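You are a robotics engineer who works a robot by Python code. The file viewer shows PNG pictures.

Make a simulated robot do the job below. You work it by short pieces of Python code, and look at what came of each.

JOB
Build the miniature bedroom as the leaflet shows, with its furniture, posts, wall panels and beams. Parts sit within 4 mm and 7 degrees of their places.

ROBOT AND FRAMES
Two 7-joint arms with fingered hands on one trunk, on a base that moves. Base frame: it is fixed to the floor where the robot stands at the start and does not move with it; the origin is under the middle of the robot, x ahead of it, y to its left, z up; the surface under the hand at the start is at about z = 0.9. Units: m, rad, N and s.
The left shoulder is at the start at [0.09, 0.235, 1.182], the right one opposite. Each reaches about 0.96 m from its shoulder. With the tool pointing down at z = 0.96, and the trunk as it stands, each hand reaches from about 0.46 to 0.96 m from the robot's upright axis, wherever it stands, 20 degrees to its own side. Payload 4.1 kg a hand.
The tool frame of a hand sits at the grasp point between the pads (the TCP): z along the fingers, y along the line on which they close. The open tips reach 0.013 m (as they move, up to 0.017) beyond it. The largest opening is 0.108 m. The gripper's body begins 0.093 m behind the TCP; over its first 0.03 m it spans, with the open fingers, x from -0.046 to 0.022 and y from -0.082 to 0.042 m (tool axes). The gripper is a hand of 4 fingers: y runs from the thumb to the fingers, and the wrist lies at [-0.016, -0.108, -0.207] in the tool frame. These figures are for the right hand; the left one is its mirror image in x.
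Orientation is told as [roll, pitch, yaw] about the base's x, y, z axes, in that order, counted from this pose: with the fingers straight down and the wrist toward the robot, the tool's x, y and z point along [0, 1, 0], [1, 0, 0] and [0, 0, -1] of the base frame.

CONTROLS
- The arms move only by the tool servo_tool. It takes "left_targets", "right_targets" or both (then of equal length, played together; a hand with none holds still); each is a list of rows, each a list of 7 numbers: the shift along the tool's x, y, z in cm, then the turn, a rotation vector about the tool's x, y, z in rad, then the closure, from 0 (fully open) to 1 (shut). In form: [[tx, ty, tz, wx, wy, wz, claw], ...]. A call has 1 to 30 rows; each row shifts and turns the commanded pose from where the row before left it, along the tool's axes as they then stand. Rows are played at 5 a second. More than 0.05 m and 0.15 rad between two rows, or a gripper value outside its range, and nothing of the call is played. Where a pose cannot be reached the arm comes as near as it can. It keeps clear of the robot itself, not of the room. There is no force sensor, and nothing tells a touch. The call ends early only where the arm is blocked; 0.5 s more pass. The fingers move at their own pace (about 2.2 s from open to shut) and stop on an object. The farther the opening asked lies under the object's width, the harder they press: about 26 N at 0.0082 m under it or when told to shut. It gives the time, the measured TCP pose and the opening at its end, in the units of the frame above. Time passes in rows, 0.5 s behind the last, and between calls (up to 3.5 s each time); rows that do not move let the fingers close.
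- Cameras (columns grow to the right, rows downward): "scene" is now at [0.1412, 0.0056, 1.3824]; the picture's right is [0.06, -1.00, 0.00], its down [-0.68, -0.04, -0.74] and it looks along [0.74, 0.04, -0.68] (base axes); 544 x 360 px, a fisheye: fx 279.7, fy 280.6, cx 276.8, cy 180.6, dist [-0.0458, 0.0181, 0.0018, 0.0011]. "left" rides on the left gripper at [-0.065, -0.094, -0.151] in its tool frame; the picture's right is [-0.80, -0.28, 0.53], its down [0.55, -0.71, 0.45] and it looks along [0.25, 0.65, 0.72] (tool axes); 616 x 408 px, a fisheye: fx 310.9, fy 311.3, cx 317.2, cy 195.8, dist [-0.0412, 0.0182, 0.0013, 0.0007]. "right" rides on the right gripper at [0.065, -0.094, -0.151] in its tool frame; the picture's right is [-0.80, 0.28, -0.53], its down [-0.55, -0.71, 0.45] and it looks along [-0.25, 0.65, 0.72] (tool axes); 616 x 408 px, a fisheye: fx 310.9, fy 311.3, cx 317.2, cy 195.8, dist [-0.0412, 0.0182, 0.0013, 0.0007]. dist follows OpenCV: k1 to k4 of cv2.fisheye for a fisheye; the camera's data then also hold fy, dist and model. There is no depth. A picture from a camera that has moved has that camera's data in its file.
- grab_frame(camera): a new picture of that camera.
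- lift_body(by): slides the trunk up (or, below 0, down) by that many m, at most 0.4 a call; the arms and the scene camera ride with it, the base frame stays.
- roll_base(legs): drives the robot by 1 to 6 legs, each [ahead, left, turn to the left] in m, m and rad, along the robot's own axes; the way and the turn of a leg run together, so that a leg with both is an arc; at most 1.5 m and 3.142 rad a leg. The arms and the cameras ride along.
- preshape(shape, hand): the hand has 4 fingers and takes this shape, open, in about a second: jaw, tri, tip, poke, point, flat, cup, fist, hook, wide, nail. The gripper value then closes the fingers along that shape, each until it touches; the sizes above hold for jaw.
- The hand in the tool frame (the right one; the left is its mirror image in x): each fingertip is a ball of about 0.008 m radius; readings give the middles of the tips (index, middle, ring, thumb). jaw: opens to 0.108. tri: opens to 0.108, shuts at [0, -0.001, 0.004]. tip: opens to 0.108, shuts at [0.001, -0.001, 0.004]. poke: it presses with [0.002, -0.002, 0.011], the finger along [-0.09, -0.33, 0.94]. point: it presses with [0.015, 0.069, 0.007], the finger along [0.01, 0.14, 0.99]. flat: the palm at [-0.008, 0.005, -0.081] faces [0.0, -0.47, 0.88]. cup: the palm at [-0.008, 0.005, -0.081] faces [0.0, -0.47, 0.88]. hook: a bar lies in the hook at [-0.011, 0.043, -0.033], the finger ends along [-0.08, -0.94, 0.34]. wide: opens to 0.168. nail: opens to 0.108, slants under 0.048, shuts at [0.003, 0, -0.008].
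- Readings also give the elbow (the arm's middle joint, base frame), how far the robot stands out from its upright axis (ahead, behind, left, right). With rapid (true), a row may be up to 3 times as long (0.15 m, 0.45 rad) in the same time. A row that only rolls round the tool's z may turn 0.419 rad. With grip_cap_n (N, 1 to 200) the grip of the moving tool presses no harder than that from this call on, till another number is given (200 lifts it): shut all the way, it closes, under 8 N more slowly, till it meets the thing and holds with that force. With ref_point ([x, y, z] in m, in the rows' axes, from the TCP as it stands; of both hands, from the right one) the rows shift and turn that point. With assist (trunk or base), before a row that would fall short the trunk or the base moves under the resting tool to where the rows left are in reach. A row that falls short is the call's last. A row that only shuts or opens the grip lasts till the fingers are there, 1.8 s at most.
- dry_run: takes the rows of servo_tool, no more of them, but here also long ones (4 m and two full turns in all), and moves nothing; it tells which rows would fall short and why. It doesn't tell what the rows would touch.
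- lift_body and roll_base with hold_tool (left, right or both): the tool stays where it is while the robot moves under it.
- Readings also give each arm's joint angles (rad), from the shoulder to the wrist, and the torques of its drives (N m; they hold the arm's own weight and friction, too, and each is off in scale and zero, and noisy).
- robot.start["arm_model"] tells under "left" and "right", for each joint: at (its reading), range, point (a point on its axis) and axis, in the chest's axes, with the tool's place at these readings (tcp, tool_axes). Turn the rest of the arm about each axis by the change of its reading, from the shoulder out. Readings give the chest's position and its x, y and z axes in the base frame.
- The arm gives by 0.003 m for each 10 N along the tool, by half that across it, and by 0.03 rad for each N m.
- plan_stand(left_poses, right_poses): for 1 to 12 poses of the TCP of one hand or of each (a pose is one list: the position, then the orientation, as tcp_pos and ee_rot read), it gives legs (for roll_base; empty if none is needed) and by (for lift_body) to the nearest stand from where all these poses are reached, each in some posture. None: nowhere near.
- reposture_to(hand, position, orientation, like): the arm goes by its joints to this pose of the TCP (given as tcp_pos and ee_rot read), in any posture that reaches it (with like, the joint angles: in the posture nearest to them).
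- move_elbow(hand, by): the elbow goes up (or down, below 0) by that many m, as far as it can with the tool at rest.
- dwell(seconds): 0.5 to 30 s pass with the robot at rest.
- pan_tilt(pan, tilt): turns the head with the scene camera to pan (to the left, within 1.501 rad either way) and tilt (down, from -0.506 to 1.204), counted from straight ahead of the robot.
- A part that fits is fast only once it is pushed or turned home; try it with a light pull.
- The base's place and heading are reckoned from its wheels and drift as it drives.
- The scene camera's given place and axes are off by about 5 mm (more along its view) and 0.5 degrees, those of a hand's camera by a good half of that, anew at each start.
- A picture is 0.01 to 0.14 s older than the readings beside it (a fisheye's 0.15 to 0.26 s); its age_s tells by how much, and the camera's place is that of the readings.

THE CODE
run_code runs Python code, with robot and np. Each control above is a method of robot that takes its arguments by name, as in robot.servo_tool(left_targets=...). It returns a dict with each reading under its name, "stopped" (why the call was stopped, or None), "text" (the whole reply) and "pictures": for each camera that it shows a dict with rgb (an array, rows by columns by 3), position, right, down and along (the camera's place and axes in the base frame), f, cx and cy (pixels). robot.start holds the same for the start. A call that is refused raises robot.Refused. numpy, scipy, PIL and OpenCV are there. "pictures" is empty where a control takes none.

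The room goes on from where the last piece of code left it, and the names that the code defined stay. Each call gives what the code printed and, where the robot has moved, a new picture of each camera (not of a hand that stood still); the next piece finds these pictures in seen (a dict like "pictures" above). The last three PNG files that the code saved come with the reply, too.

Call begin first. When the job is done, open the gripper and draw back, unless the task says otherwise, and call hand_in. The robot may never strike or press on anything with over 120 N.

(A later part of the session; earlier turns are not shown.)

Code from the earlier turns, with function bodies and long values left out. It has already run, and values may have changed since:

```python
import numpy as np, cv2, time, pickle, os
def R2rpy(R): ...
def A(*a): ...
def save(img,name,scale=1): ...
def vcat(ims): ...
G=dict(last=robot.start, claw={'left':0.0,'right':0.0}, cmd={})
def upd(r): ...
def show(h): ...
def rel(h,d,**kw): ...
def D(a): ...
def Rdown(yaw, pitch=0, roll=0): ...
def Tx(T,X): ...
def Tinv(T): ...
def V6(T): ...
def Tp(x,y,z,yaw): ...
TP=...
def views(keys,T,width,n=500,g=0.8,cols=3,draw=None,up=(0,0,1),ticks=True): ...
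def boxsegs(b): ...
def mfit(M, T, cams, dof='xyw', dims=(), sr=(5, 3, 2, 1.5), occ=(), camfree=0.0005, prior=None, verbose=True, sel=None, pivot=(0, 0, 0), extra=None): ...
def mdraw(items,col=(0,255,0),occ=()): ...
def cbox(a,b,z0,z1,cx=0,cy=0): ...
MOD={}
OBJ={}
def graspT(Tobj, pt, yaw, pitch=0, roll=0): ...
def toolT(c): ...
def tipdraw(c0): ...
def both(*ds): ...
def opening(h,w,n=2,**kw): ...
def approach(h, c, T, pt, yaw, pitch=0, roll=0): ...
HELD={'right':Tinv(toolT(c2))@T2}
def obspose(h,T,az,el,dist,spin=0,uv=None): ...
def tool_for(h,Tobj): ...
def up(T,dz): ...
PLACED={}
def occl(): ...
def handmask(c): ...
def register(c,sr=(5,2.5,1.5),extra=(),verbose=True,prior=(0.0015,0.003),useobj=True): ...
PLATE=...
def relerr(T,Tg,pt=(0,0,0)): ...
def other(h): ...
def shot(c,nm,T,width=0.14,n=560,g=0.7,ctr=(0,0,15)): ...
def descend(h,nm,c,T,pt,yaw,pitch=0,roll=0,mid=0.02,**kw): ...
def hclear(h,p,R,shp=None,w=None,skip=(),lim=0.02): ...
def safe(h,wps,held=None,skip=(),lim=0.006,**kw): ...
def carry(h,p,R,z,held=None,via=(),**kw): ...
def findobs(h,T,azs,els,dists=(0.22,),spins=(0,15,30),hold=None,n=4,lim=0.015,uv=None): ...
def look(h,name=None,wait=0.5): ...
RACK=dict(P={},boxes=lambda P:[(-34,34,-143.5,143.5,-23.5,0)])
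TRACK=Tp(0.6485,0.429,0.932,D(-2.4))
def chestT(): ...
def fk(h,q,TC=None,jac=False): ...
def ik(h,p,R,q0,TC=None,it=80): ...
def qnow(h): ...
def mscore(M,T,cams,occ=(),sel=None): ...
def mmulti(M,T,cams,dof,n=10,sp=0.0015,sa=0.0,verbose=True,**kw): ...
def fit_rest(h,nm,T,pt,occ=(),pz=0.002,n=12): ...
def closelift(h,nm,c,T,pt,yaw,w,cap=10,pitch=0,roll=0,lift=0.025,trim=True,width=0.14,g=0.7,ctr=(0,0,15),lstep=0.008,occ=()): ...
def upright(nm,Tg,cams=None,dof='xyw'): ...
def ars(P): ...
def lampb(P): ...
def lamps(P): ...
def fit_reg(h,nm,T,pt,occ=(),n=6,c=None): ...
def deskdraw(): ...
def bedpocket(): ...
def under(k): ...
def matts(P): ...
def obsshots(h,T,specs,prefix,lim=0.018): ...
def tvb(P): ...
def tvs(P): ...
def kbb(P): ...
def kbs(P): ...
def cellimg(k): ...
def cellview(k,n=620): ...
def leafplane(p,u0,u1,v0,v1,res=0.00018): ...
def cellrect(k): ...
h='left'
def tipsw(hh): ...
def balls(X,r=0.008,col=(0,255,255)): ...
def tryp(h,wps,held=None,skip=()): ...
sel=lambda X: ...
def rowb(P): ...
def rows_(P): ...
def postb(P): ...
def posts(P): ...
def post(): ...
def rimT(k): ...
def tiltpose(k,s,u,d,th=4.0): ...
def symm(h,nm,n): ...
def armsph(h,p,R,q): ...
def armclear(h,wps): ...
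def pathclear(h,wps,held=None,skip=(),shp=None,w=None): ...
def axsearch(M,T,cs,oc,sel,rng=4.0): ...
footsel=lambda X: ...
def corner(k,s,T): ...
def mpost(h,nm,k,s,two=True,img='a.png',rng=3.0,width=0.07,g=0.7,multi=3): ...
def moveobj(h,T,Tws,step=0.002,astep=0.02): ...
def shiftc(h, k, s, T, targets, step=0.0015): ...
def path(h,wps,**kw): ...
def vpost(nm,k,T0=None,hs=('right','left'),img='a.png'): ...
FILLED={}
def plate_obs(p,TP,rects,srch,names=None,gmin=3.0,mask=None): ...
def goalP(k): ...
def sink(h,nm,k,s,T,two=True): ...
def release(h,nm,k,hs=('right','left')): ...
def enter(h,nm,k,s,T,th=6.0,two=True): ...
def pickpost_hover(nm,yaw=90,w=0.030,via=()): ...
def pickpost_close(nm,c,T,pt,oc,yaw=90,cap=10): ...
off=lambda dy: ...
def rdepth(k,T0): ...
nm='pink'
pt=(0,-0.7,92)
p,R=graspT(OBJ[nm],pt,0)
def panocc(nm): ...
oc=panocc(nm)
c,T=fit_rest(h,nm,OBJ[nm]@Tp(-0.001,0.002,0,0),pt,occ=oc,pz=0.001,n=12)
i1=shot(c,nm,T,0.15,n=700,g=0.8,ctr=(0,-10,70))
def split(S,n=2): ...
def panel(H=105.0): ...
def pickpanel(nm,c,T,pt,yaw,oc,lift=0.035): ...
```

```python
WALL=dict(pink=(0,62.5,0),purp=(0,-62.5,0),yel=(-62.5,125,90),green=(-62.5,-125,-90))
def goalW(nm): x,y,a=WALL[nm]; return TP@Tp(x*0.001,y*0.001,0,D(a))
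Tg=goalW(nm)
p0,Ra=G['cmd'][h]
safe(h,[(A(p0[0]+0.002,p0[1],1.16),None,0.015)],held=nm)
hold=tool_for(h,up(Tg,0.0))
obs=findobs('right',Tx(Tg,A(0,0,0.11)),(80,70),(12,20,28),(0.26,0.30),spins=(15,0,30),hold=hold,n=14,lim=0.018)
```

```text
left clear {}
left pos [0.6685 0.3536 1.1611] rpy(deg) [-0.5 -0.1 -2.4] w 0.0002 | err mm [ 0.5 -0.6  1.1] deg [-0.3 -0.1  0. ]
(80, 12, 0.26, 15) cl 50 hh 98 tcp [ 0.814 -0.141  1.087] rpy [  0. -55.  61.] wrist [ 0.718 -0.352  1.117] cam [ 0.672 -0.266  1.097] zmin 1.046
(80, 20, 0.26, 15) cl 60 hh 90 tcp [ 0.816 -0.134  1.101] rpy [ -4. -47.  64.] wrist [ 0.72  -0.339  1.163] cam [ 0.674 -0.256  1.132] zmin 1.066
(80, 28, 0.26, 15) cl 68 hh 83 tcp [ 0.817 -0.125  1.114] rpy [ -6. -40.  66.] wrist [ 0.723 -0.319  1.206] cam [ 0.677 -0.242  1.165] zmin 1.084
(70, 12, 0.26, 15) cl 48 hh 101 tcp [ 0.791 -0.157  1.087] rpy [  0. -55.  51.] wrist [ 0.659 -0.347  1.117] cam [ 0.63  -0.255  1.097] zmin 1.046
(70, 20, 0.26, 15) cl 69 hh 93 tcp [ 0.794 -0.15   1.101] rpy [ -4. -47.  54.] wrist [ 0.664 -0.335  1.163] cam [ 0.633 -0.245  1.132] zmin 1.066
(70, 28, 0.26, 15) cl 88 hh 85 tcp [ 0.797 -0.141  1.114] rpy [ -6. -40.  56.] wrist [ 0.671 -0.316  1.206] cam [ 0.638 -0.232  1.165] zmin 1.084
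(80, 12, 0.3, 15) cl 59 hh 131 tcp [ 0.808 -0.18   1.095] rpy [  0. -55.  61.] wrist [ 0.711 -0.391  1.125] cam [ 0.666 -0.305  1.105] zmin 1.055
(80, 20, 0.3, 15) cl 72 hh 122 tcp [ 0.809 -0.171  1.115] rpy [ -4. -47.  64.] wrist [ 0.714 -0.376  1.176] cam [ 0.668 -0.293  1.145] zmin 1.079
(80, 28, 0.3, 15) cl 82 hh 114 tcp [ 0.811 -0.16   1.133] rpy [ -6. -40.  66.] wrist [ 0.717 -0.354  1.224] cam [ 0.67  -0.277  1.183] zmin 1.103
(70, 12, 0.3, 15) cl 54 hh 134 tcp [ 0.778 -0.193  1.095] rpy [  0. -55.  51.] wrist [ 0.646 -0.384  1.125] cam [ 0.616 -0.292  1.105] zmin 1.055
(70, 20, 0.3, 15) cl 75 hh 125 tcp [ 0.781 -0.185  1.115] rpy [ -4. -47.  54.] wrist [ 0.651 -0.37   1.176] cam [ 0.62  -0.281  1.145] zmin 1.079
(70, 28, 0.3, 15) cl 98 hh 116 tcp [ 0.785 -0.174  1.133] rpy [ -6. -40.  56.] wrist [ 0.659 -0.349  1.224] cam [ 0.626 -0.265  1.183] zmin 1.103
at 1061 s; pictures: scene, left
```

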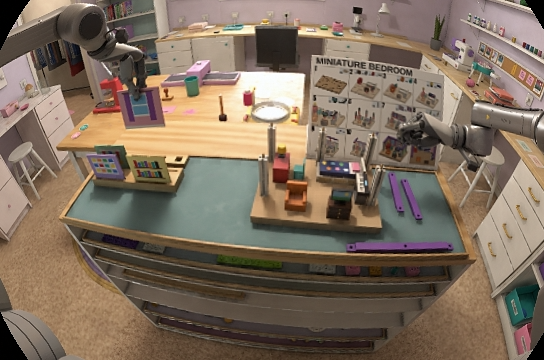

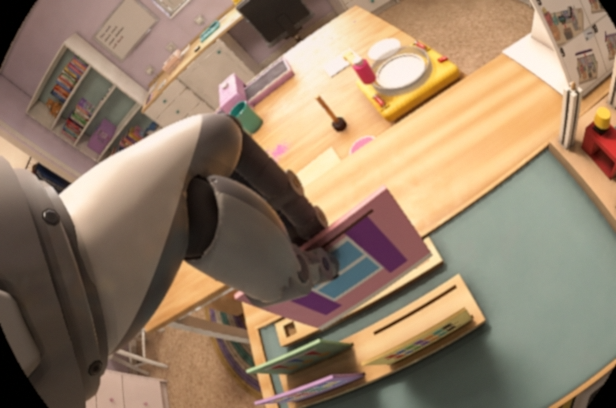

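```python
po,Ro=obs[5]
safe('right',[(A(0.73,-0.28,1.12),Ro),(po,Ro)],lim=0.02,step=0.02,astep=0.1)
p,R=tool_for(h,up(Tg,0.133))
safe(h,[(A(0.70,0.2,1.175),None),(p+[0,0,0.012],R),(p,R,0.008)],held=nm,step=0.02,astep=0.1)
M=MOD[nm]; c=look(h); T=toolT(c)@HELD[h]
cs=[register(c,extra=[(M,T)]),register(look('right',wait=0),extra=[(M,T)])]; T=toolT(cs[0])@HELD[h]
oc=occl()+[(PLATE,TP)]
T=mmulti(M,T,cs,'xyzuvw',n=14,sp=0.0015,sa=0.02,sr=(4,2.5,1.5),camfree=0.0005,prior=[0.003]*3+[0.04]*3,occ=oc,pivot=(0,0,92))
print(np.round(relerr(T,Tg),1))
save(views(cs,Tx(T,A(0,0,0.035)),0.18,n=800,cols=2,g=0.7,draw=both(mdraw([(M,T)],occ=oc),mdraw([(MOD[v],PLACED[v],(0,200,255)) for v in FILLED.values()],occ=[(M,T)]))),'a.png')
```

```text
right clear {}
right pos [ 0.7933 -0.144   1.117 ] rpy(deg) [ -6.  -40.   55.7] w 0.0002 | err mm [-3.4 -2.7  2.7] deg [ 0.5 -0.  -0.1]
left clear {'held-p2': 14.8, 'held-p1': 15.2}
left pos [ 0.7196 -0.0179  1.1591] rpy(deg) [-0.7 -1.5 -8.4] w 0.0010 | err mm [ 1.6 -0.6  1.6] deg [0.  0.1 0.5]
reg left n 22 2261 med 0.07 dv [ 0.5  0.1 -0.8] [0.11 0.19 0.22]
reg right n 1 1151 med 0.02 dv [-0.   0.4 -0.4] [-0.22  0.2   0.07]
multi [320, 319, 249, 249, 240, 219, 193, 192, 190, 187, 162, 162, 160, 137] [ 713.6  -16.5 1069.9] [ 0.1  2.4 -3.1]
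[ -2.8  -0.9 137.3   0.1   2.4   1. ]
at 1070 s; pictures: scene, right, left, a.png
```

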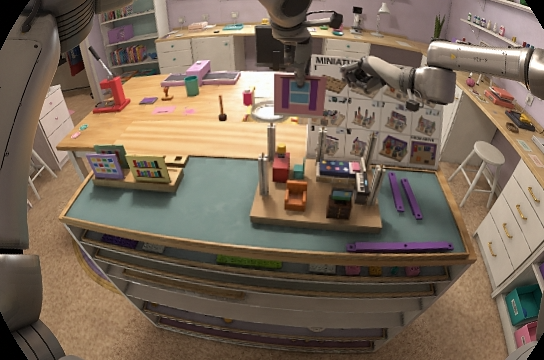

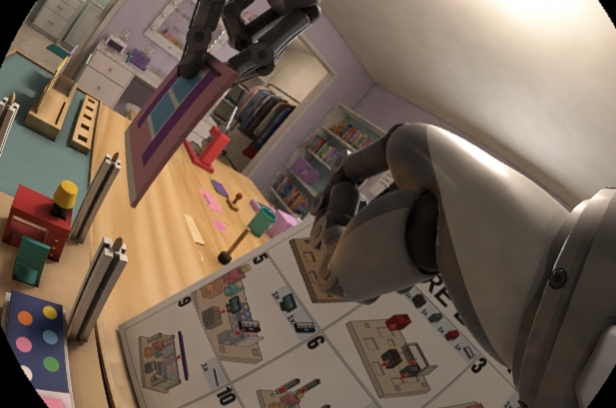

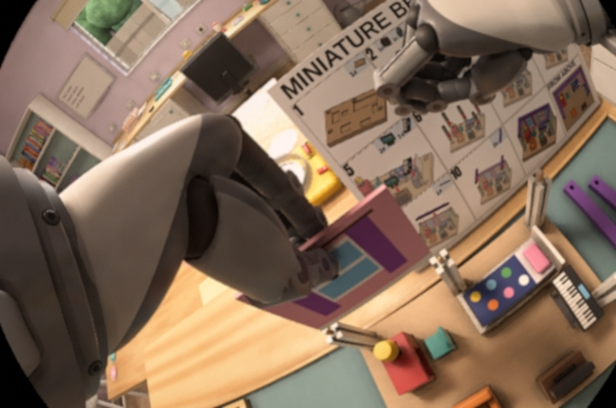

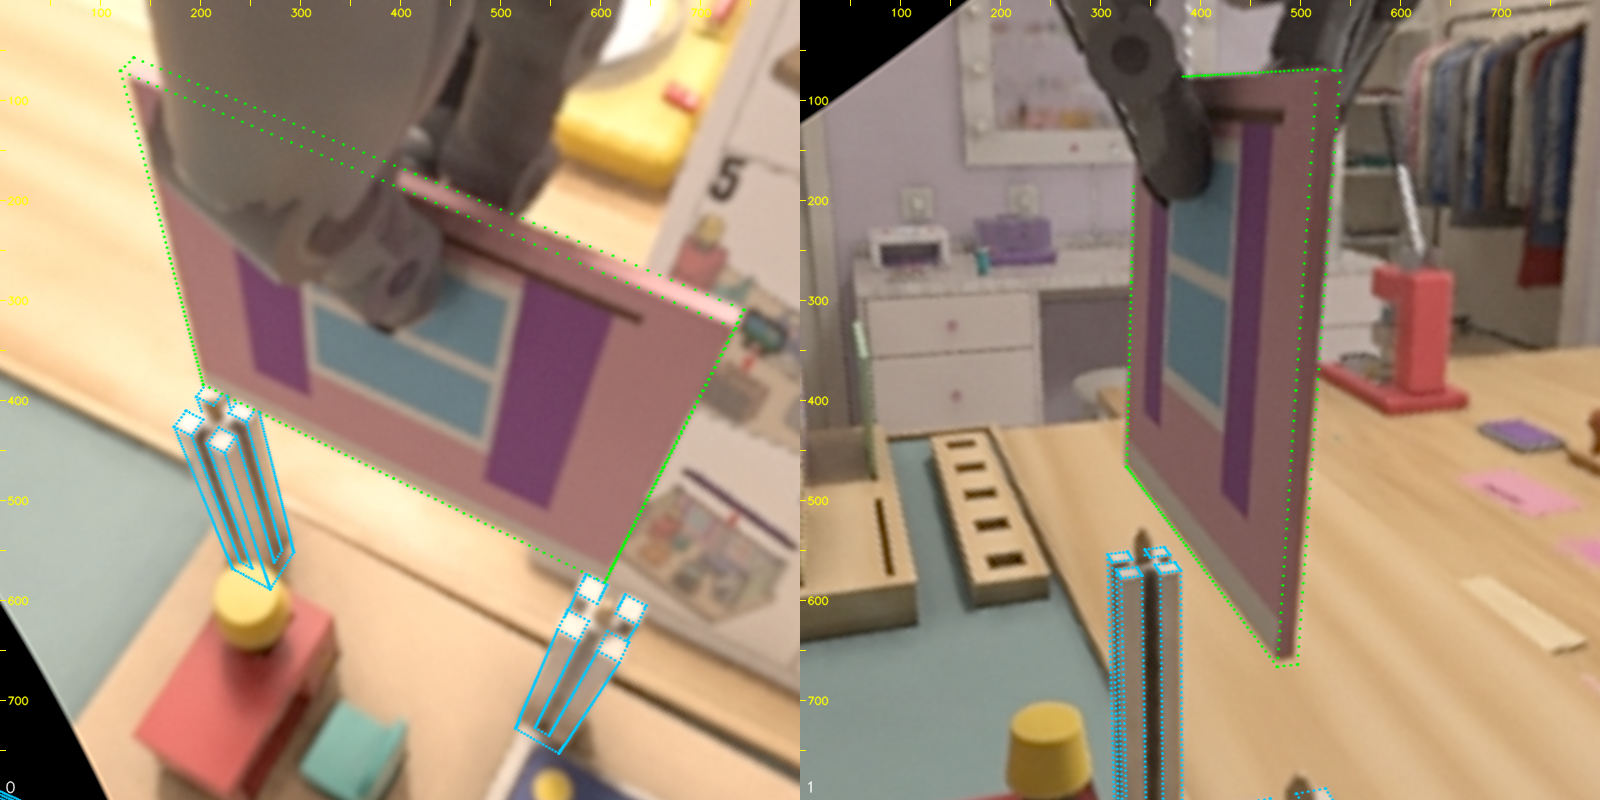

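```python
M['P']['H']=103.5; T=T@Tp(0,0,0.001,0)
T=mfit(M,T,cs,'xyzuvw',dims=('L','H','t'),sr=(3,2,1.5,1.2),camfree=0.0005,prior=[0.003]*3+[0.04]*3,occ=oc,pivot=(0,0,92))
HELD[h]=Tinv(toolT(cs[0]))@T
def corners(nm,T):
    E=Tinv(goalW(nm))@T; L=MOD[nm]['P']['L']/2000
    return Tx(E,A(0,L,0))*1000-[0,L*1000,105],Tx(E,A(0,-L,0))*1000-[0,-L*1000,105]
def mpan(h,nm,multi=4,img='a.png',width=0.18,sa=0.012,sp=0.0007,two=True,sr=(2.5,1.5),wait=0.5):
    M=MOD[nm]; Tg=goalW(nm); c=look(h,wait=wait); T=toolT(c)@HELD[h]
    cs=[register(c,extra=[(M,T)],verbose=False)]; T=toolT(cs[0])@HELD[h]
    if two: cs.append(register(look(other(h),wait=0),extra=[(M,T)],verbose=False))
    oc=occl()+[(PLATE,TP)]; kw=dict(camfree=0.0005,prior=[0.002]*3+[0.03]*3,occ=oc,pivot=(0,0,90))
    T=mmulti(M,T,cs,'xyzuvw',n=multi,sp=sp,sa=sa,sr=sr,verbose=False,**kw); T=mfit(M,T,cs,'xyzuvw',sr=(1.5,1.2),verbose=False,**kw); sc=mscore(M,T,G['fitcams'],oc)
    Hn=Tinv(toolT(cs[0]))@T; P=Tp(0,0,0.09,0); slip=V6(Tinv(HELD[h]@P)@Hn@P)*([1000]*3+[57.3]*3); HELD[h]=Hn
    a,b=corners(nm,T); print(nm,'+corner',np.round(a,1),'-corner',np.round(b,1),'rot',np.round(relerr(T,Tg)[3:],1),'| slip',np.round(slip,1),'sc',int(sc))
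    G['meas']=(cs,T)
    if img:
        dr=both(mdraw([(M,T)],occ=oc),mdraw([(MOD[v],PLACED[v],(0,200,255)) for v in FILLED.values()],occ=[(M,T)]+occl()))
        if a[2]>-25 and a[2]<15: save(vcat([views(cs,Tx(Tg,A(0,sy*0.058,0.105)),0.05,n=520,cols=2,g=0.7,draw=dr) for sy in (1,-1)]),img)
        else: save(views(cs,Tx(T,A(0,0,0.045)),width,n=700,cols=2,g=0.7,draw=dr),img)
    return T
for i in range(3): T=mpan(h,nm,wait=1.0); print(G['last']['left_fingertips'])
```

```text
fit [ 712.8  -17.  1071.2] [ 0.2  2.9 -2.9] sd {'x': 0.11, 'y': 0.15, 'z': 0.18, 'u': 0.07, 'v': 0.07, 'w': 0.06} {'L': '114.29(0.22)', 'H': '103.68(0.19)', 't': '3.71(0.09)'} n/med [(201, 0.13), (233, 0.08)]
pink +corner [-4.8 -1.4 33.8] -corner [-2.1 -1.3 33.4] rot [0.2 2.9 1.3] | slip [ 0.  0. -0.  0.  0.  0.] sc 335
[[-0.006, 0.0072, 0.0041], [0.0093, 0.0061, 0.0036], [0.0284, -0.0049, -0.0711], [-0.0009, -0.0082, 0.0022]]
pink +corner [-4.9 -1.4 33.8] -corner [-2.2 -1.4 33.5] rot [0.1 2.9 1.3] | slip [-0.  -0.   0.1 -0.   0.  -0. ] sc 333
[[-0.006, 0.0072, 0.0041], [0.0093, 0.0061, 0.0036], [0.0284, -0.0049, -0.0711], [-0.0009, -0.0082, 0.0022]]
pink +corner [-4.8 -1.3 33.8] -corner [-2.2 -1.3 33.4] rot [0.2 2.9 1.3] | slip [ 0.   0.1 -0.1  0.  -0.   0. ] sc 331
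[[-0.006, 0.0072, 0.0041], [0.0093, 0.0061, 0.0036], [0.0284, -0.0049, -0.0711], [-0.0009, -0.0082, 0.0022]]
at 1073 s; pictures: scene, a.png
```

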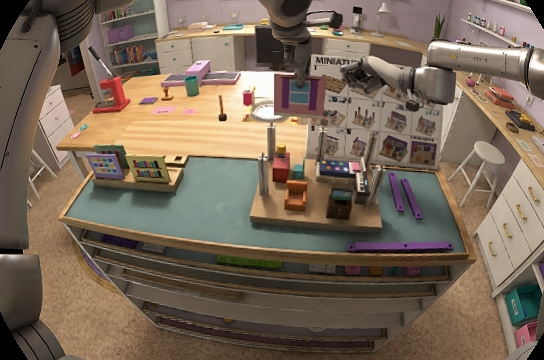

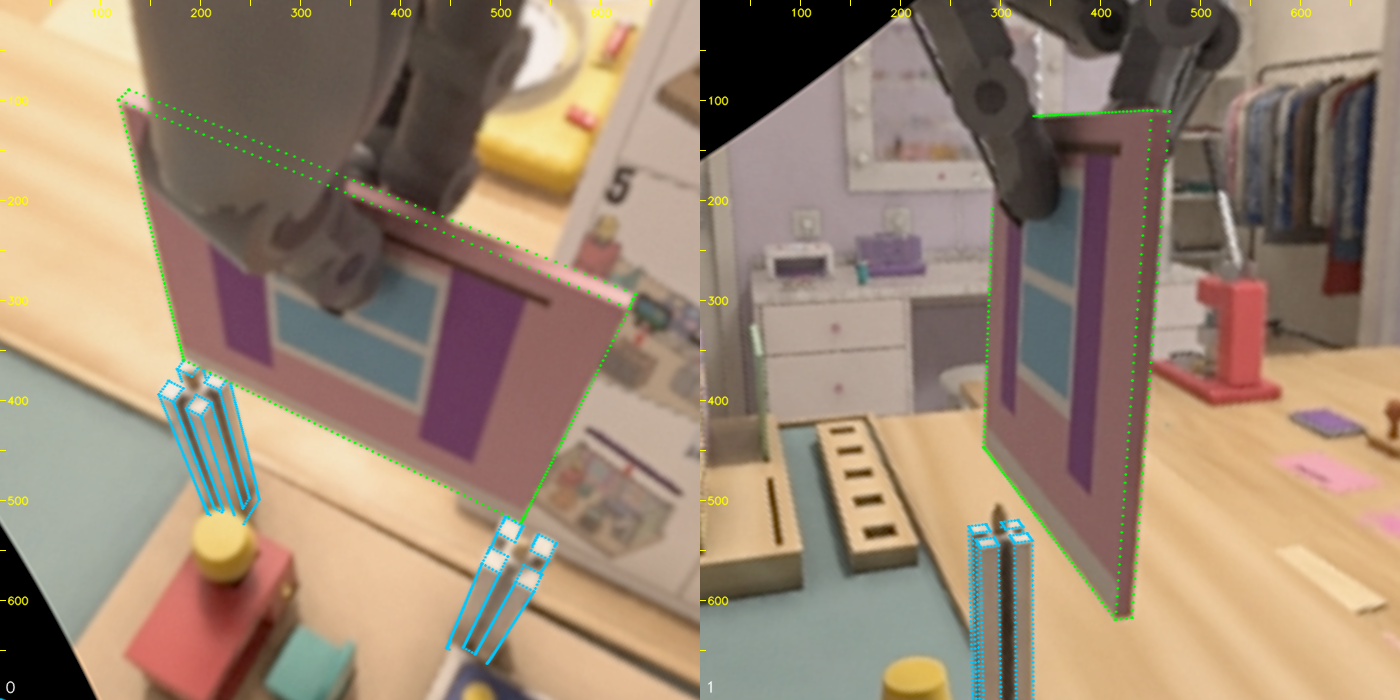

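```python
for kk in('yel','pink','purp','green'): MOD[kk]['P'].update(L=114.4,H=103.8,t=3.8)
for kk in('yel','purp','green'): OBJ[kk][2,3]=0.9095
def hover(nm,dz): return up(goalW(nm),0.105+dz*0.001)
moveobj(h,T,[hover(nm,28),hover(nm,17)],step=0.004); T=mpan(h,nm,img=None)
moveobj(h,T,[hover(nm,13),hover(nm,7)],step=0.003); T=mpan(h,nm,img=None)
moveobj(h,T,[hover(nm,4.5),hover(nm,2.5)],step=0.002); T=mpan(h,nm)
```

```text
pink +corner [-0.4  1.5 17.7] -corner [-0.5  1.5 17.2] rot [ 0.3  0.2 -0.1] | slip [ 0.1  0.1  0.2  0.   0.2 -0. ] sc 352
pink +corner [ 1.1 -0.7  5.4] -corner [ 1.1 -0.7  5.9] rot [-0.2 -0.2  0. ] | slip [ 0.3 -0.  -0.3  0.1  0.2  0.1] sc 337
pink +corner [-0.5  0.7  3.5] -corner [-0.6  0.7  2.9] rot [ 0.3 -0.1 -0. ] | slip [ 0.   0.  -0.1 -0.  -0.  -0.1] sc 333
at 1079 s; pictures: scene, left, a.png
```

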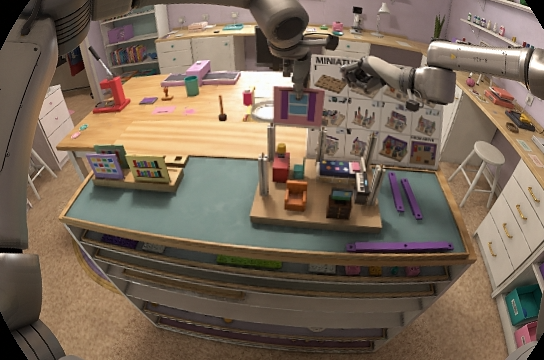

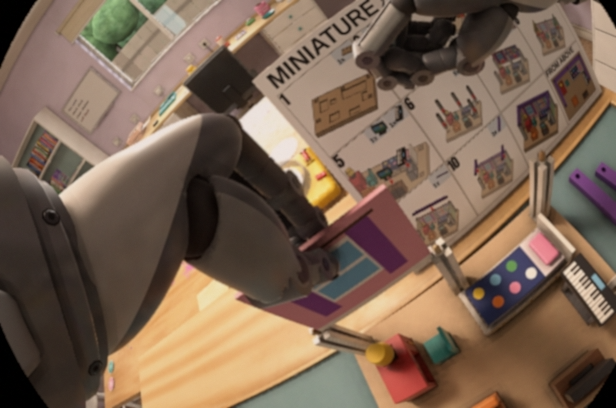

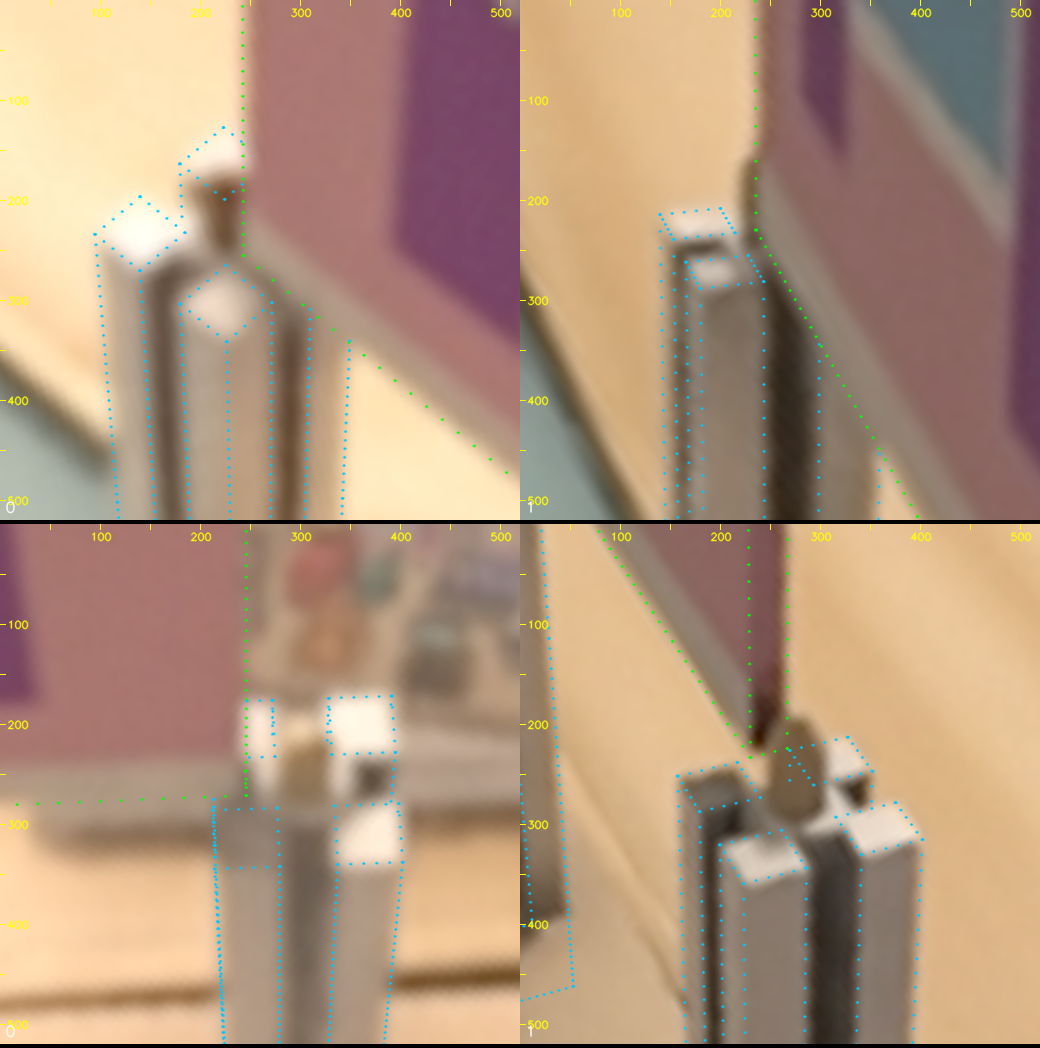

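```python
def stepW(h,nm,T,dz,gain=0.6,step=0.0015,off=(0,0)):
    a,b=corners(nm,T); m=(a+b)/2; R=goalW(nm)[:3,:3]; p,Rh=G['cmd'][h]
    lat=R@A(-(m[0]-off[0])*gain,-(m[1]-off[1])*gain,0)*0.001; dv=(dz-m[2])*0.001
    return path(h,[(p+lat+[0,0,dv*0.25],Rh),(p+lat+[0,0,dv],Rh)],step=step,quiet=True)
stepW(h,nm,T,-3); T=mpan(h,nm); print(G['last']['left_joint torques'])
```

```text
pink +corner [-0.6  0.3 -3.1] -corner [-0.7  0.3 -3.7] rot [ 0.3 -0.  -0. ] | slip [-0.2  0.   0.1 -0.  -0.  -0. ] sc 324
[26.5, 6.25, 7.43, -5.7, 0.25, -0.44, 0.06]
at 1081 s; pictures: scene, left, a.png
```

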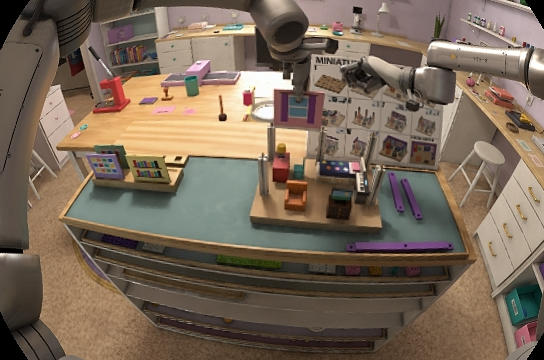

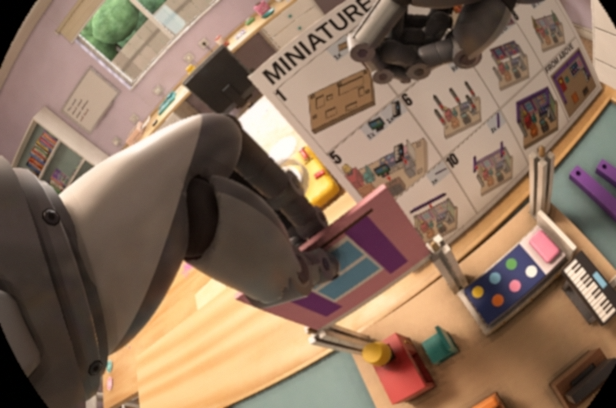

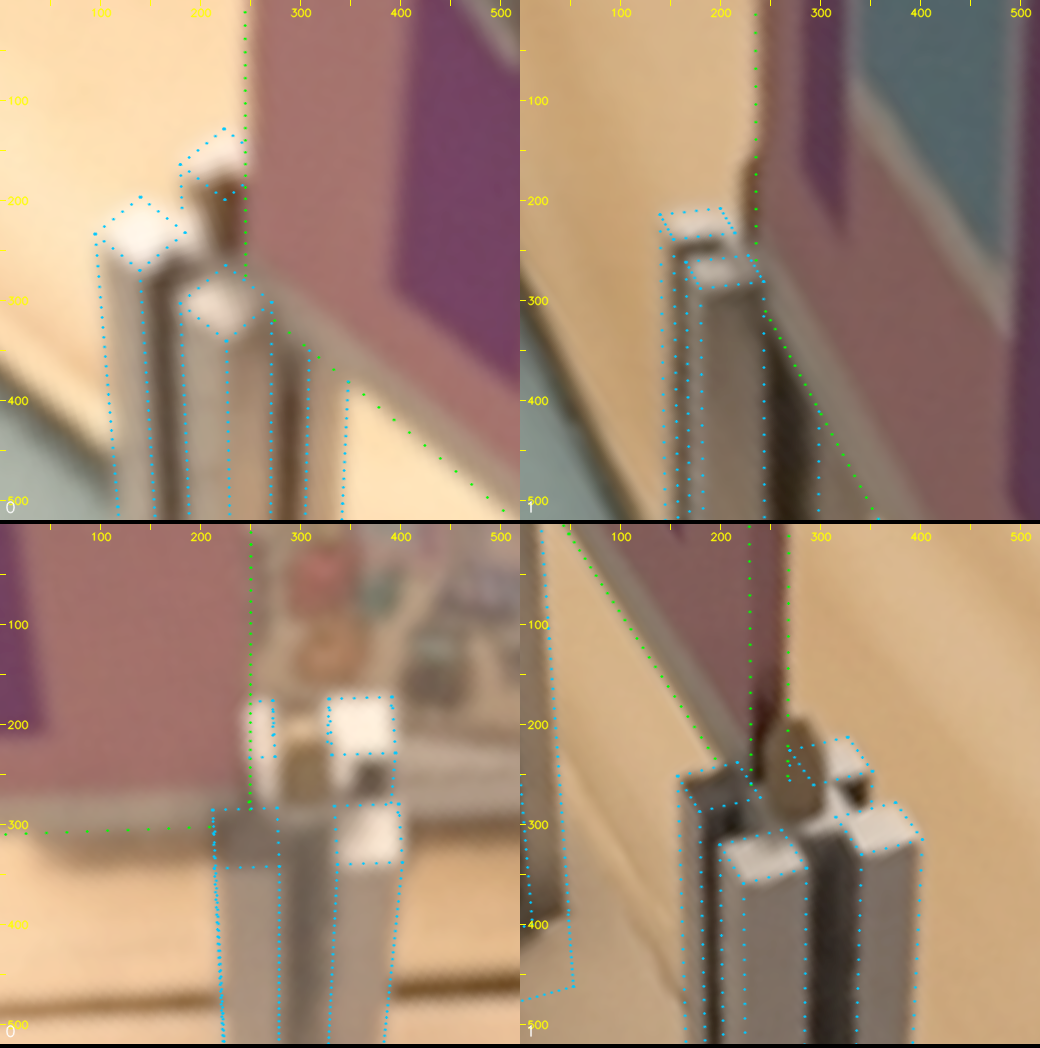

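```python
def slideW(h,nm,T,z,gain=0.6,step=0.004):
    Tg=goalW(nm); e=relerr(T,Tg,(0,0,90)); p,Rh=G['cmd'][h]
    lat=Tg[:3,:3]@A(-e[0]*gain,-e[1]*gain,0)*0.001; dv=(z-e[2])*0.001
    return path(h,[(p+lat+[0,0,dv*0.2],Rh),(p+lat+[0,0,dv],Rh)],step=step,quiet=True)
for z in (90,70,45,20,4):
    print(hclear(h,G['cmd'][h][0]+[0,0,(z-relerr(T,Tg)[2])*0.001],G['cmd'][h][1],skip=(nm,)),end=' ')
    slideW(h,nm,T,z); T=mpan(h,nm,multi=2); e=relerr(T,Tg,(0,0,90)); print('   grip',np.round(e,1),G['last']['left_joint torques'])
    if abs(e[2]-z)>3 or np.abs(e[3:]).max()>1.5: break
```

```text
{} pink +corner [ -0.4  -0.2 -13.8] -corner [ -0.4  -0.2 -14.6] rot [0.4 0.  0. ] | slip [-0.   0.  -0.   0.1  0.   0.1] sc 310
   grip [-0.4 -0.8 90.8  0.4  0.   0. ] [26.51, 6.43, 7.57, -5.84, 0.29, -0.39, 0.04]
{} pink +corner [  0.1   0.  -36.3] -corner [ -0.1   0.  -36.5] rot [ 0.1  0.2 -0.1] | slip [ 0.2 -0.1 -0.2 -0.3  0.2 -0.1] sc 303
   grip [ 0.3 -0.2 68.6  0.1  0.2 -0.1] [26.57, 6.48, 7.1, -5.39, 0.26, -0.39, -0.01]
{} pink +corner [ -0.2  -0.3 -59.8] -corner [ -0.9  -0.3 -59.6] rot [-0.1  0.4 -0.3] | slip [ 0.4 -0.  -0.6 -0.2  0.2 -0.1] sc 255
   grip [ 0.2 -0.1 45.3 -0.1  0.4 -0.3] [26.23, 6.15, 7.39, -5.83, 0.26, -0.35, 0.02]
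{} pink +corner [ -0.3  -0.9 -85.6] -corner [ -0.6  -0.9 -84.7] rot [-0.4  0.4 -0.2] | slip [-0.2 -0.1  0.  -0.3  0.   0.1] sc 248
   grip [ 0.1 -0.2 19.8 -0.4  0.4 -0.2] [26.9, 7.22, 6.87, -5.22, 0.18, -0.25, 0.06]
{} pink +corner [  -1.     0.4 -100.2] -corner [  -0.1    0.4 -101.3] rot [0.6 0.3 0.4] | slip [ 0.1 -0.2  0.   1.  -0.1  0.6] sc 168
   grip [-0.1 -0.4  4.3  0.6  0.3  0.4] [26.94, 7.06, 6.92, -5.46, 0.18, -0.28, 0.06]
at 1092 s; pictures: scene, left, a.png
```

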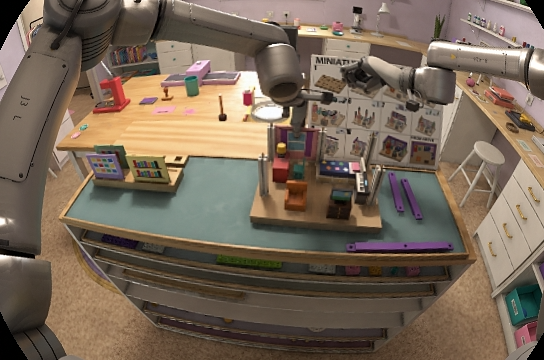

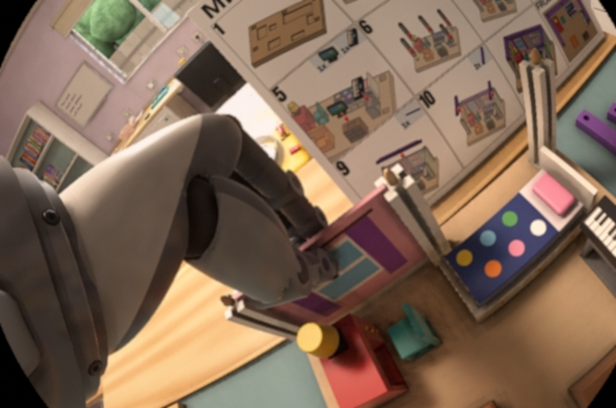

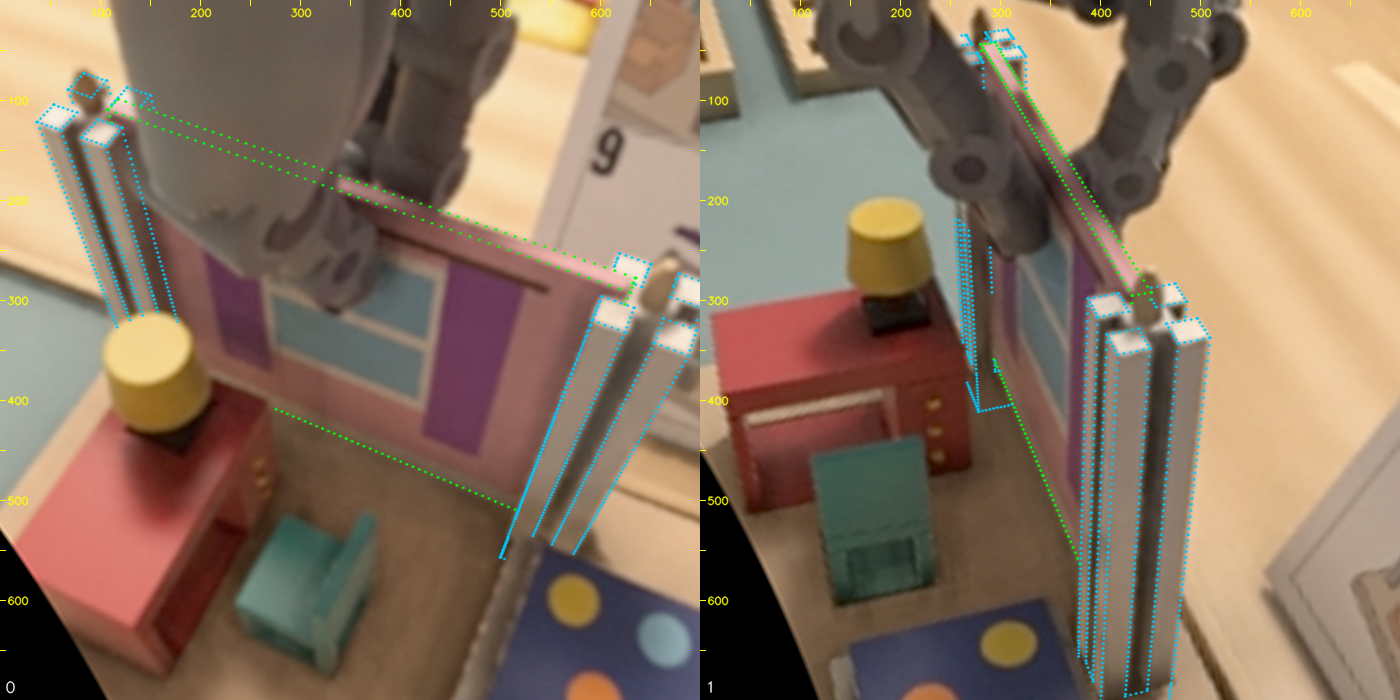

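```python
def vpan(nm,hs=('left','right'),img='a.png'):
    M=MOD[nm]; PLACED.pop(nm,None); Tg=goalW(nm); T=Tg.copy()
    cs=[register(look(o,wait=0.5 if i==0 else 0),extra=[(M,T)],verbose=False) for i,o in enumerate(hs)]
    oc=occl()+[(PLATE,TP)]; kw=dict(camfree=0.0005,prior=[0.001]*2+[0.002]+[0.008]*3,occ=oc,pivot=(0,0,50))
    T=mmulti(M,T,cs,'xyzuvw',n=4,sp=0.0007,sr=(2.5,1.5),verbose=False,**kw)
    print(nm,'final',np.round(relerr(T,Tg),2),'top',np.round(relerr(T,Tg,(0,0,104))[:3],2)); PLACED[nm]=T
    if img: save(views(cs,Tx(T,A(0,0,0.06)),0.17,n=700,cols=2,g=0.7,draw=mdraw([(M,T)],occ=oc)),img)
    return T
def finishW(h,nm,T):
    e=relerr(T,goalW(nm),(0,0,90)); rel(h,[0,0,-(e[2]+1.5)*0.001],step=0.0015); T=mpan(h,nm,multi=2,img=None); print(G['last']['left_joint torques'])
    rel(h,[0,0,0.0011],step=0.0015,quiet=True); opening(h,0.016,2); rel(h,[0,0,0.05],step=0.012,quiet=True); return vpan(nm)
T=finishW(h,nm,T)
```

```text
left pos [ 0.7184 -0.0158  1.0213] rpy(deg) [-0.3 -4.8 -9.9] w 0.0015 | err mm [1.3 0.3 3. ] deg [ 0.4 -0.4  0.3]
pink +corner [   0.2   -0.6 -105. ] -corner [   1.1   -0.6 -105.2] rot [ 0.1 -0.1  0.4] | slip [ 0.2 -0.2 -0.2 -0.4 -0.3 -0. ] sc 192
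[24.86, 5.98, 6.18, -4.37, 0.28, -0.17, 0.01]
pink final [ 0.76 -0.92  0.16 -0.24 -0.16  0.01] top [ 0.47 -0.48  0.16]
at 1098 s; pictures: scene, left, a.png
```

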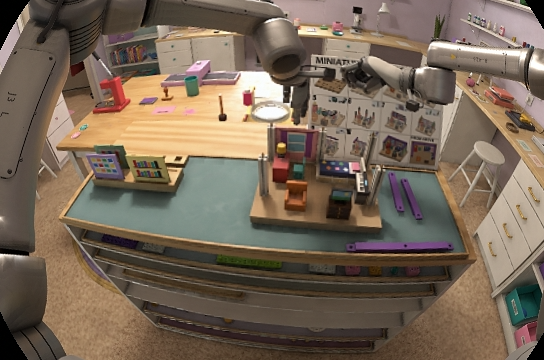

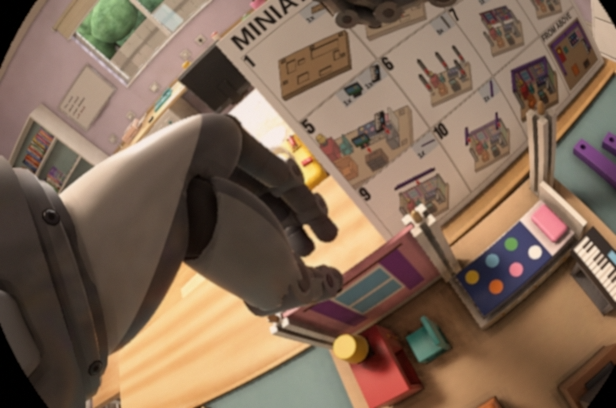

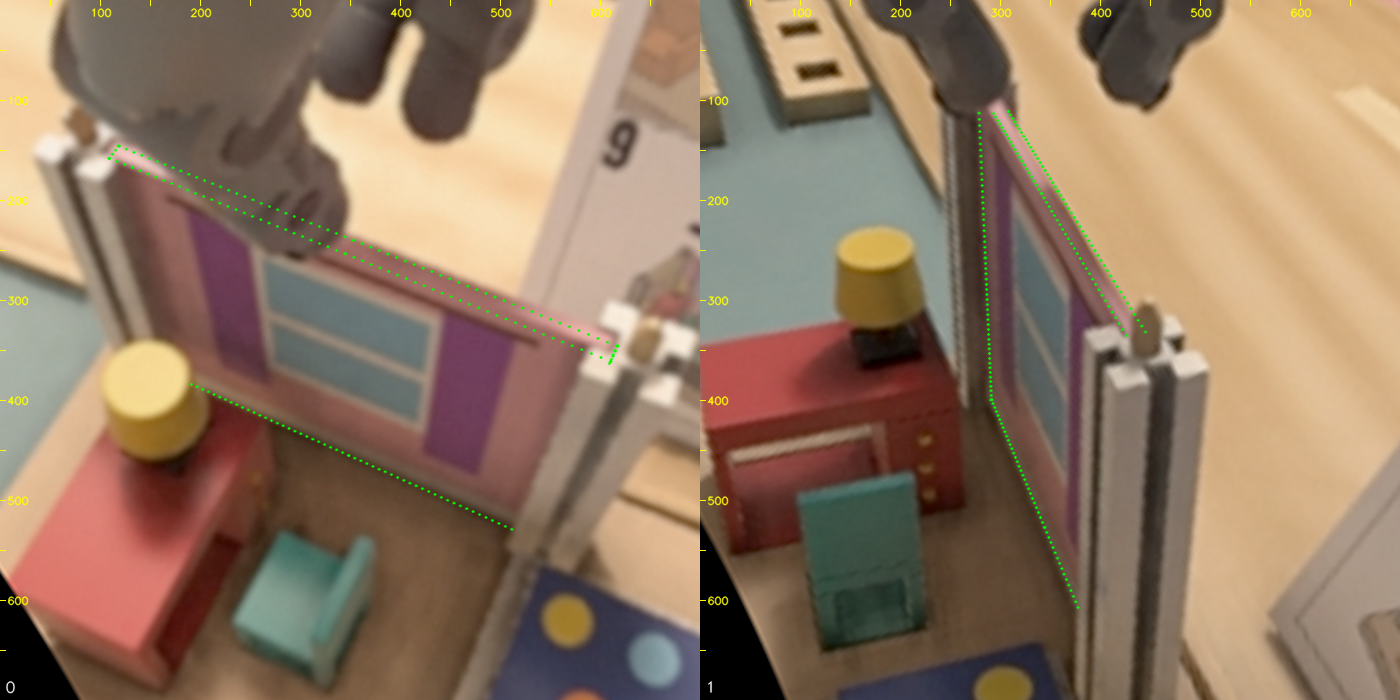

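```python
pt=(0,-0.7,93)
q=qnow(h); qf=q.copy(); qf[4]+=np.pi; qf[5]*=-1; qf[6]+=np.pi; print(q,qf)
def ikseq(h,seq,q):
    for nm_,(p,R) in seq:
        q,e,mg,P=ik(h,p,R,q); print(nm_,np.round(q,2),'err %.4f margin %.2f'%(e,mg),np.round(P[3],2))
    return q
seq=[('free',(A(0.6,0.25,1.16),Rdown(0))),('purp',graspT(OBJ['purp'],pt,0)),('purp up',graspT(up(OBJ['purp'],0.15),pt,0)),('mid',(A(0.65,0.1,1.17),Rdown(0))),('purp hov',graspT(hover('purp',25),pt,0)),('purp goal',graspT(goalW('purp'),pt,0)),
 ('mid',(A(0.65,0.1,1.17),Rdown(0))),('green',graspT(OBJ['green'],pt,0)),('green up',graspT(up(OBJ['green'],0.15),pt,0)),('mid',(A(0.6,0.1,1.17),Rdown(-45))),('green hov',graspT(hover('green',25),pt,0)),('green goal',graspT(goalW('green'),pt,0)),
 ('mid',(A(0.6,0.1,1.17),Rdown(-20))),('yel',graspT(OBJ['yel'],pt,0)),('mid',(A(0.6,0.2,1.17),Rdown(45))),('yel hov',graspT(hover('yel',25),pt,0)),('yel goal',graspT(goalW('yel'),pt,0))]
ikseq(h,seq,qf)
for w,dx in ((0.014,0),(0.014,-2.0),(0.012,-1.5)):
    print(w,dx,hclear(h,*graspT(OBJ['purp'],(dx,-0.7,94),0),'tri',w))
```

```text
[ 2.08   0.651 -1.948  1.382 -1.545  0.775 -2.058] [ 2.08    0.651  -1.948   1.382   1.5966 -0.775   1.0836]
free [ 1.8   1.43 -1.44  2.22  1.38 -1.26  1.26] err 0.0000 margin 0.29 [0.28 0.53 1.34]
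purp [ 1.17  1.68 -1.29  1.91  1.35 -0.78  0.64] err 0.0000 margin 0.60 [0.19 0.6  1.26]
purp up [ 1.36  1.69 -1.09  1.8   1.59 -1.13  0.47] err 0.0000 margin 0.71 [0.19 0.59 1.29]
mid [ 1.87  1.02 -1.43  2.    1.35 -1.36  1.43] err 0.0000 margin 0.51 [0.38 0.42 1.35]
purp hov [ 1.96  0.39 -1.45  1.37  1.36 -1.33  1.37] err 0.0000 margin 0.67 [0.45 0.19 1.34]
purp goal [ 1.74  0.36 -1.49  1.47  1.12 -1.28  1.52] err 0.0000 margin 0.72 [0.47 0.2  1.26]
mid [ 1.88  1.03 -1.45  2.    1.36 -1.35  1.44] err 0.0000 margin 0.51 [0.38 0.42 1.36]
green [ 1.21  1.56 -1.28  1.76  1.39 -0.82  0.57] err 0.0000 margin 0.75 [0.23 0.59 1.25]
green up [ 1.4   1.56 -1.12  1.65  1.57 -1.16  0.43] err 0.0000 margin 0.85 [0.24 0.58 1.28]
mid [ 1.63  1.15 -1.1   2.07  1.61 -1.15  0.58] err 0.0000 margin 0.45 [0.37 0.48 1.3 ]
green hov [ 1.74  0.27 -0.91  1.11  1.81 -1.35 -0.41] err 0.0000 margin 0.65 [0.47 0.17 1.26]
green goal [ 1.54  0.26 -1.01  1.25  1.68 -1.2  -0.4 ] err 0.0000 margin 0.66 [0.47 0.19 1.18]
mid [ 1.75  1.13 -1.25  2.15  1.4  -1.27  1.14] err 0.0000 margin 0.36 [0.37 0.46 1.33]
yel [ 1.19  1.52 -1.23  2.16  1.06 -1.01  1.08] err 0.0000 margin 0.35 [0.24 0.58 1.24]
mid [ 2.14  1.11 -1.75  2.12  1.55 -1.62  2.12] err 0.0000 margin 0.39 [0.33 0.43 1.42]
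yel hov [ 2.26  0.43 -1.98  1.35  2.09 -1.75  2.53] err 0.0000 margin 0.25 [0.39 0.18 1.43]
yel goal [ 2.1   0.39 -2.    1.47  1.98 -1.6   2.71] err 0.0000 margin 0.29 [0.43 0.18 1.38]
0.014 0 {'green': 1.2, 'purp': 5.1}
0.014 -2.0 {'green': 3.1, 'purp': 3.6}
0.012 -1.5 {'purp': 3.1, 'green': 3.4}
at 1098 s; pictures: none, as the robot has not moved
```

```python
pf=A(0.6,0.25,1.19); Rf=Rdown(0)
safe(h,[(A(0.715,-0.01,1.12),None),(pf,Rf)],step=0.025,astep=0.1)
q=qnow(h); qf=q.copy(); qf[4]+=np.pi; qf[5]*=-1; qf[6]+=np.pi
q1,e,mg,P=ik(h,pf,Rf,qf); print(q,q1,e)
for s_ in np.linspace(0,1,7): print(fk(h,q+(q1-q)*s_)[0][:3,3])
r=upd(robot.reposture_to(hand=h,position=[float(x) for x in pf],orientation=[float(x) for x in R2rpy(Rf)],like=[float(x) for x in q1]))
G['cmd'][h]=(pf,Rf); show(h); print(qnow(h),G['last']['left_elbow'])
p,R=graspT(OBJ['purp'],pt,0)
tryp(h,[(p+[0,0,0.08],R),(p,R),(p+[0,0,0.16],R),(A(0.66,0.1,1.18),R),graspT(hover('purp',25),pt,0),graspT(goalW('purp'),pt,0)])
```

```text
left clear {}
left pos [0.5996 0.2506 1.1916] rpy(deg) [ 0.  -0.2  0.2] w 0.0147 | err mm [-0.4  0.6  1.6] deg [ 0.  -0.2  0.2]
[ 2.321  1.368 -2.023  1.787 -1.415  1.038 -2.325] [ 1.8618  1.4231 -1.4238  2.1799  1.4486 -1.298   1.2164] 4.3164702807221117e-16
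[0.595  0.2487 1.1932]
[0.57   0.0862 1.2776]
[0.5879 0.0434 1.4118]
[0.6506 0.1026 1.474 ]
[0.6993 0.1843 1.4199]
[0.6831 0.2332 1.301 ]
[0.6  0.25 1.19]
left pos [0.6    0.2496 1.1906] rpy(deg) [ 0.1  0.2 -0.1] w 0.0147 | err mm [ 0.  -0.4  0.6] deg [ 0.1  0.2 -0.1]
[ 1.827  1.424 -1.365  2.189  1.452 -1.33   1.216] [0.2771, 0.5302, 1.345]
{'OTHER': -6.3, 'green': 0.6, 'purp': 5.4} 16 every row is in reach
at 1107 s; pictures: scene, left
```

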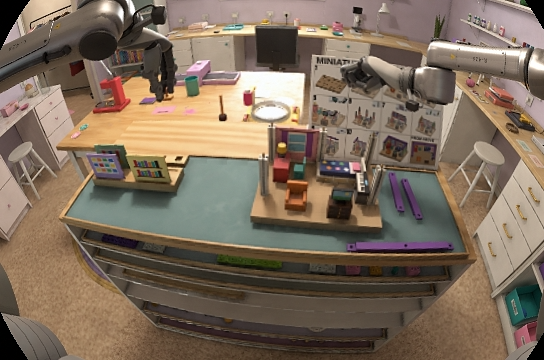

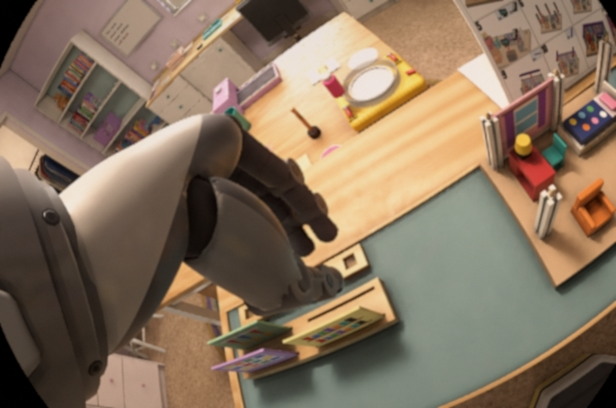

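```python
nm='purp'; Tg=goalW(nm)
po,Ro=obspose('right',Tx(Tg,A(0,0,0.11)),70,28,0.26,15)
safe('right',[(po,Ro)],lim=0.02,step=0.02)
opening(h,0.012); pt=(-1.5,-0.7,93.5)
p,R=graspT(OBJ[nm],pt,0)
safe(h,[(p+[0,0,0.09],R),(p+[0,0,0.028],R,0.012)],step=0.025,astep=0.1)
oc=panocc(nm)
c,T=fit_rest(h,nm,OBJ[nm],pt,occ=oc,pz=0.001,n=12)
Tgr=mmulti(MOD['green'],OBJ['green'],[c],'xyzw',n=10,sp=0.0018,camfree=0,prior=[0.003]*2+[0.001]+[.02]*3,occ=panocc('green'))
print(np.round((Tinv(T)@Tgr)[:3,3]*1000,1),G['last']['left_gripper_width'])
save(views([c],Tx(T,A(0.01,-0.01,0.08)),0.15,n=900,cols=1,g=0.8,draw=both(mdraw([(MOD[nm],T),(MOD['green'],Tgr)]),tipdraw(c))),'a.png')
```

```text
right clear {}
right pos [ 0.7848 -0.2692  1.1127] rpy(deg) [ -6.  -40.   55.8] w 0.0002 | err mm [-2.8 -3.2 -1.6] deg [ 0.5 -0.  -0. ]
left clear {'purp': 12.9}
left pos [0.6272 0.5057 1.0348] rpy(deg) [-0.   0.2 -2.2] w 0.0120 | err mm [ 0.1 -0.8  0.1] deg [ 0.   0.2 -0. ]
multi [133, 132, 131, 131, 113, 112, 112, 93, 93, 93, 68, 46] [625.  506.4 910.3] [ 0.  -0.  -0.7]
  grasp point in tool [-1.2 -3.1 26.7]
multi [100, 100, 100, 100, 99, 88, 88, 86, 82, 45] [670.7 505.5 908.5] [-0.   0.2 -1.3]
[45.7 -0.4 -1.8] 0.012
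at 1115 s; pictures: scene, right, left, a.png
```

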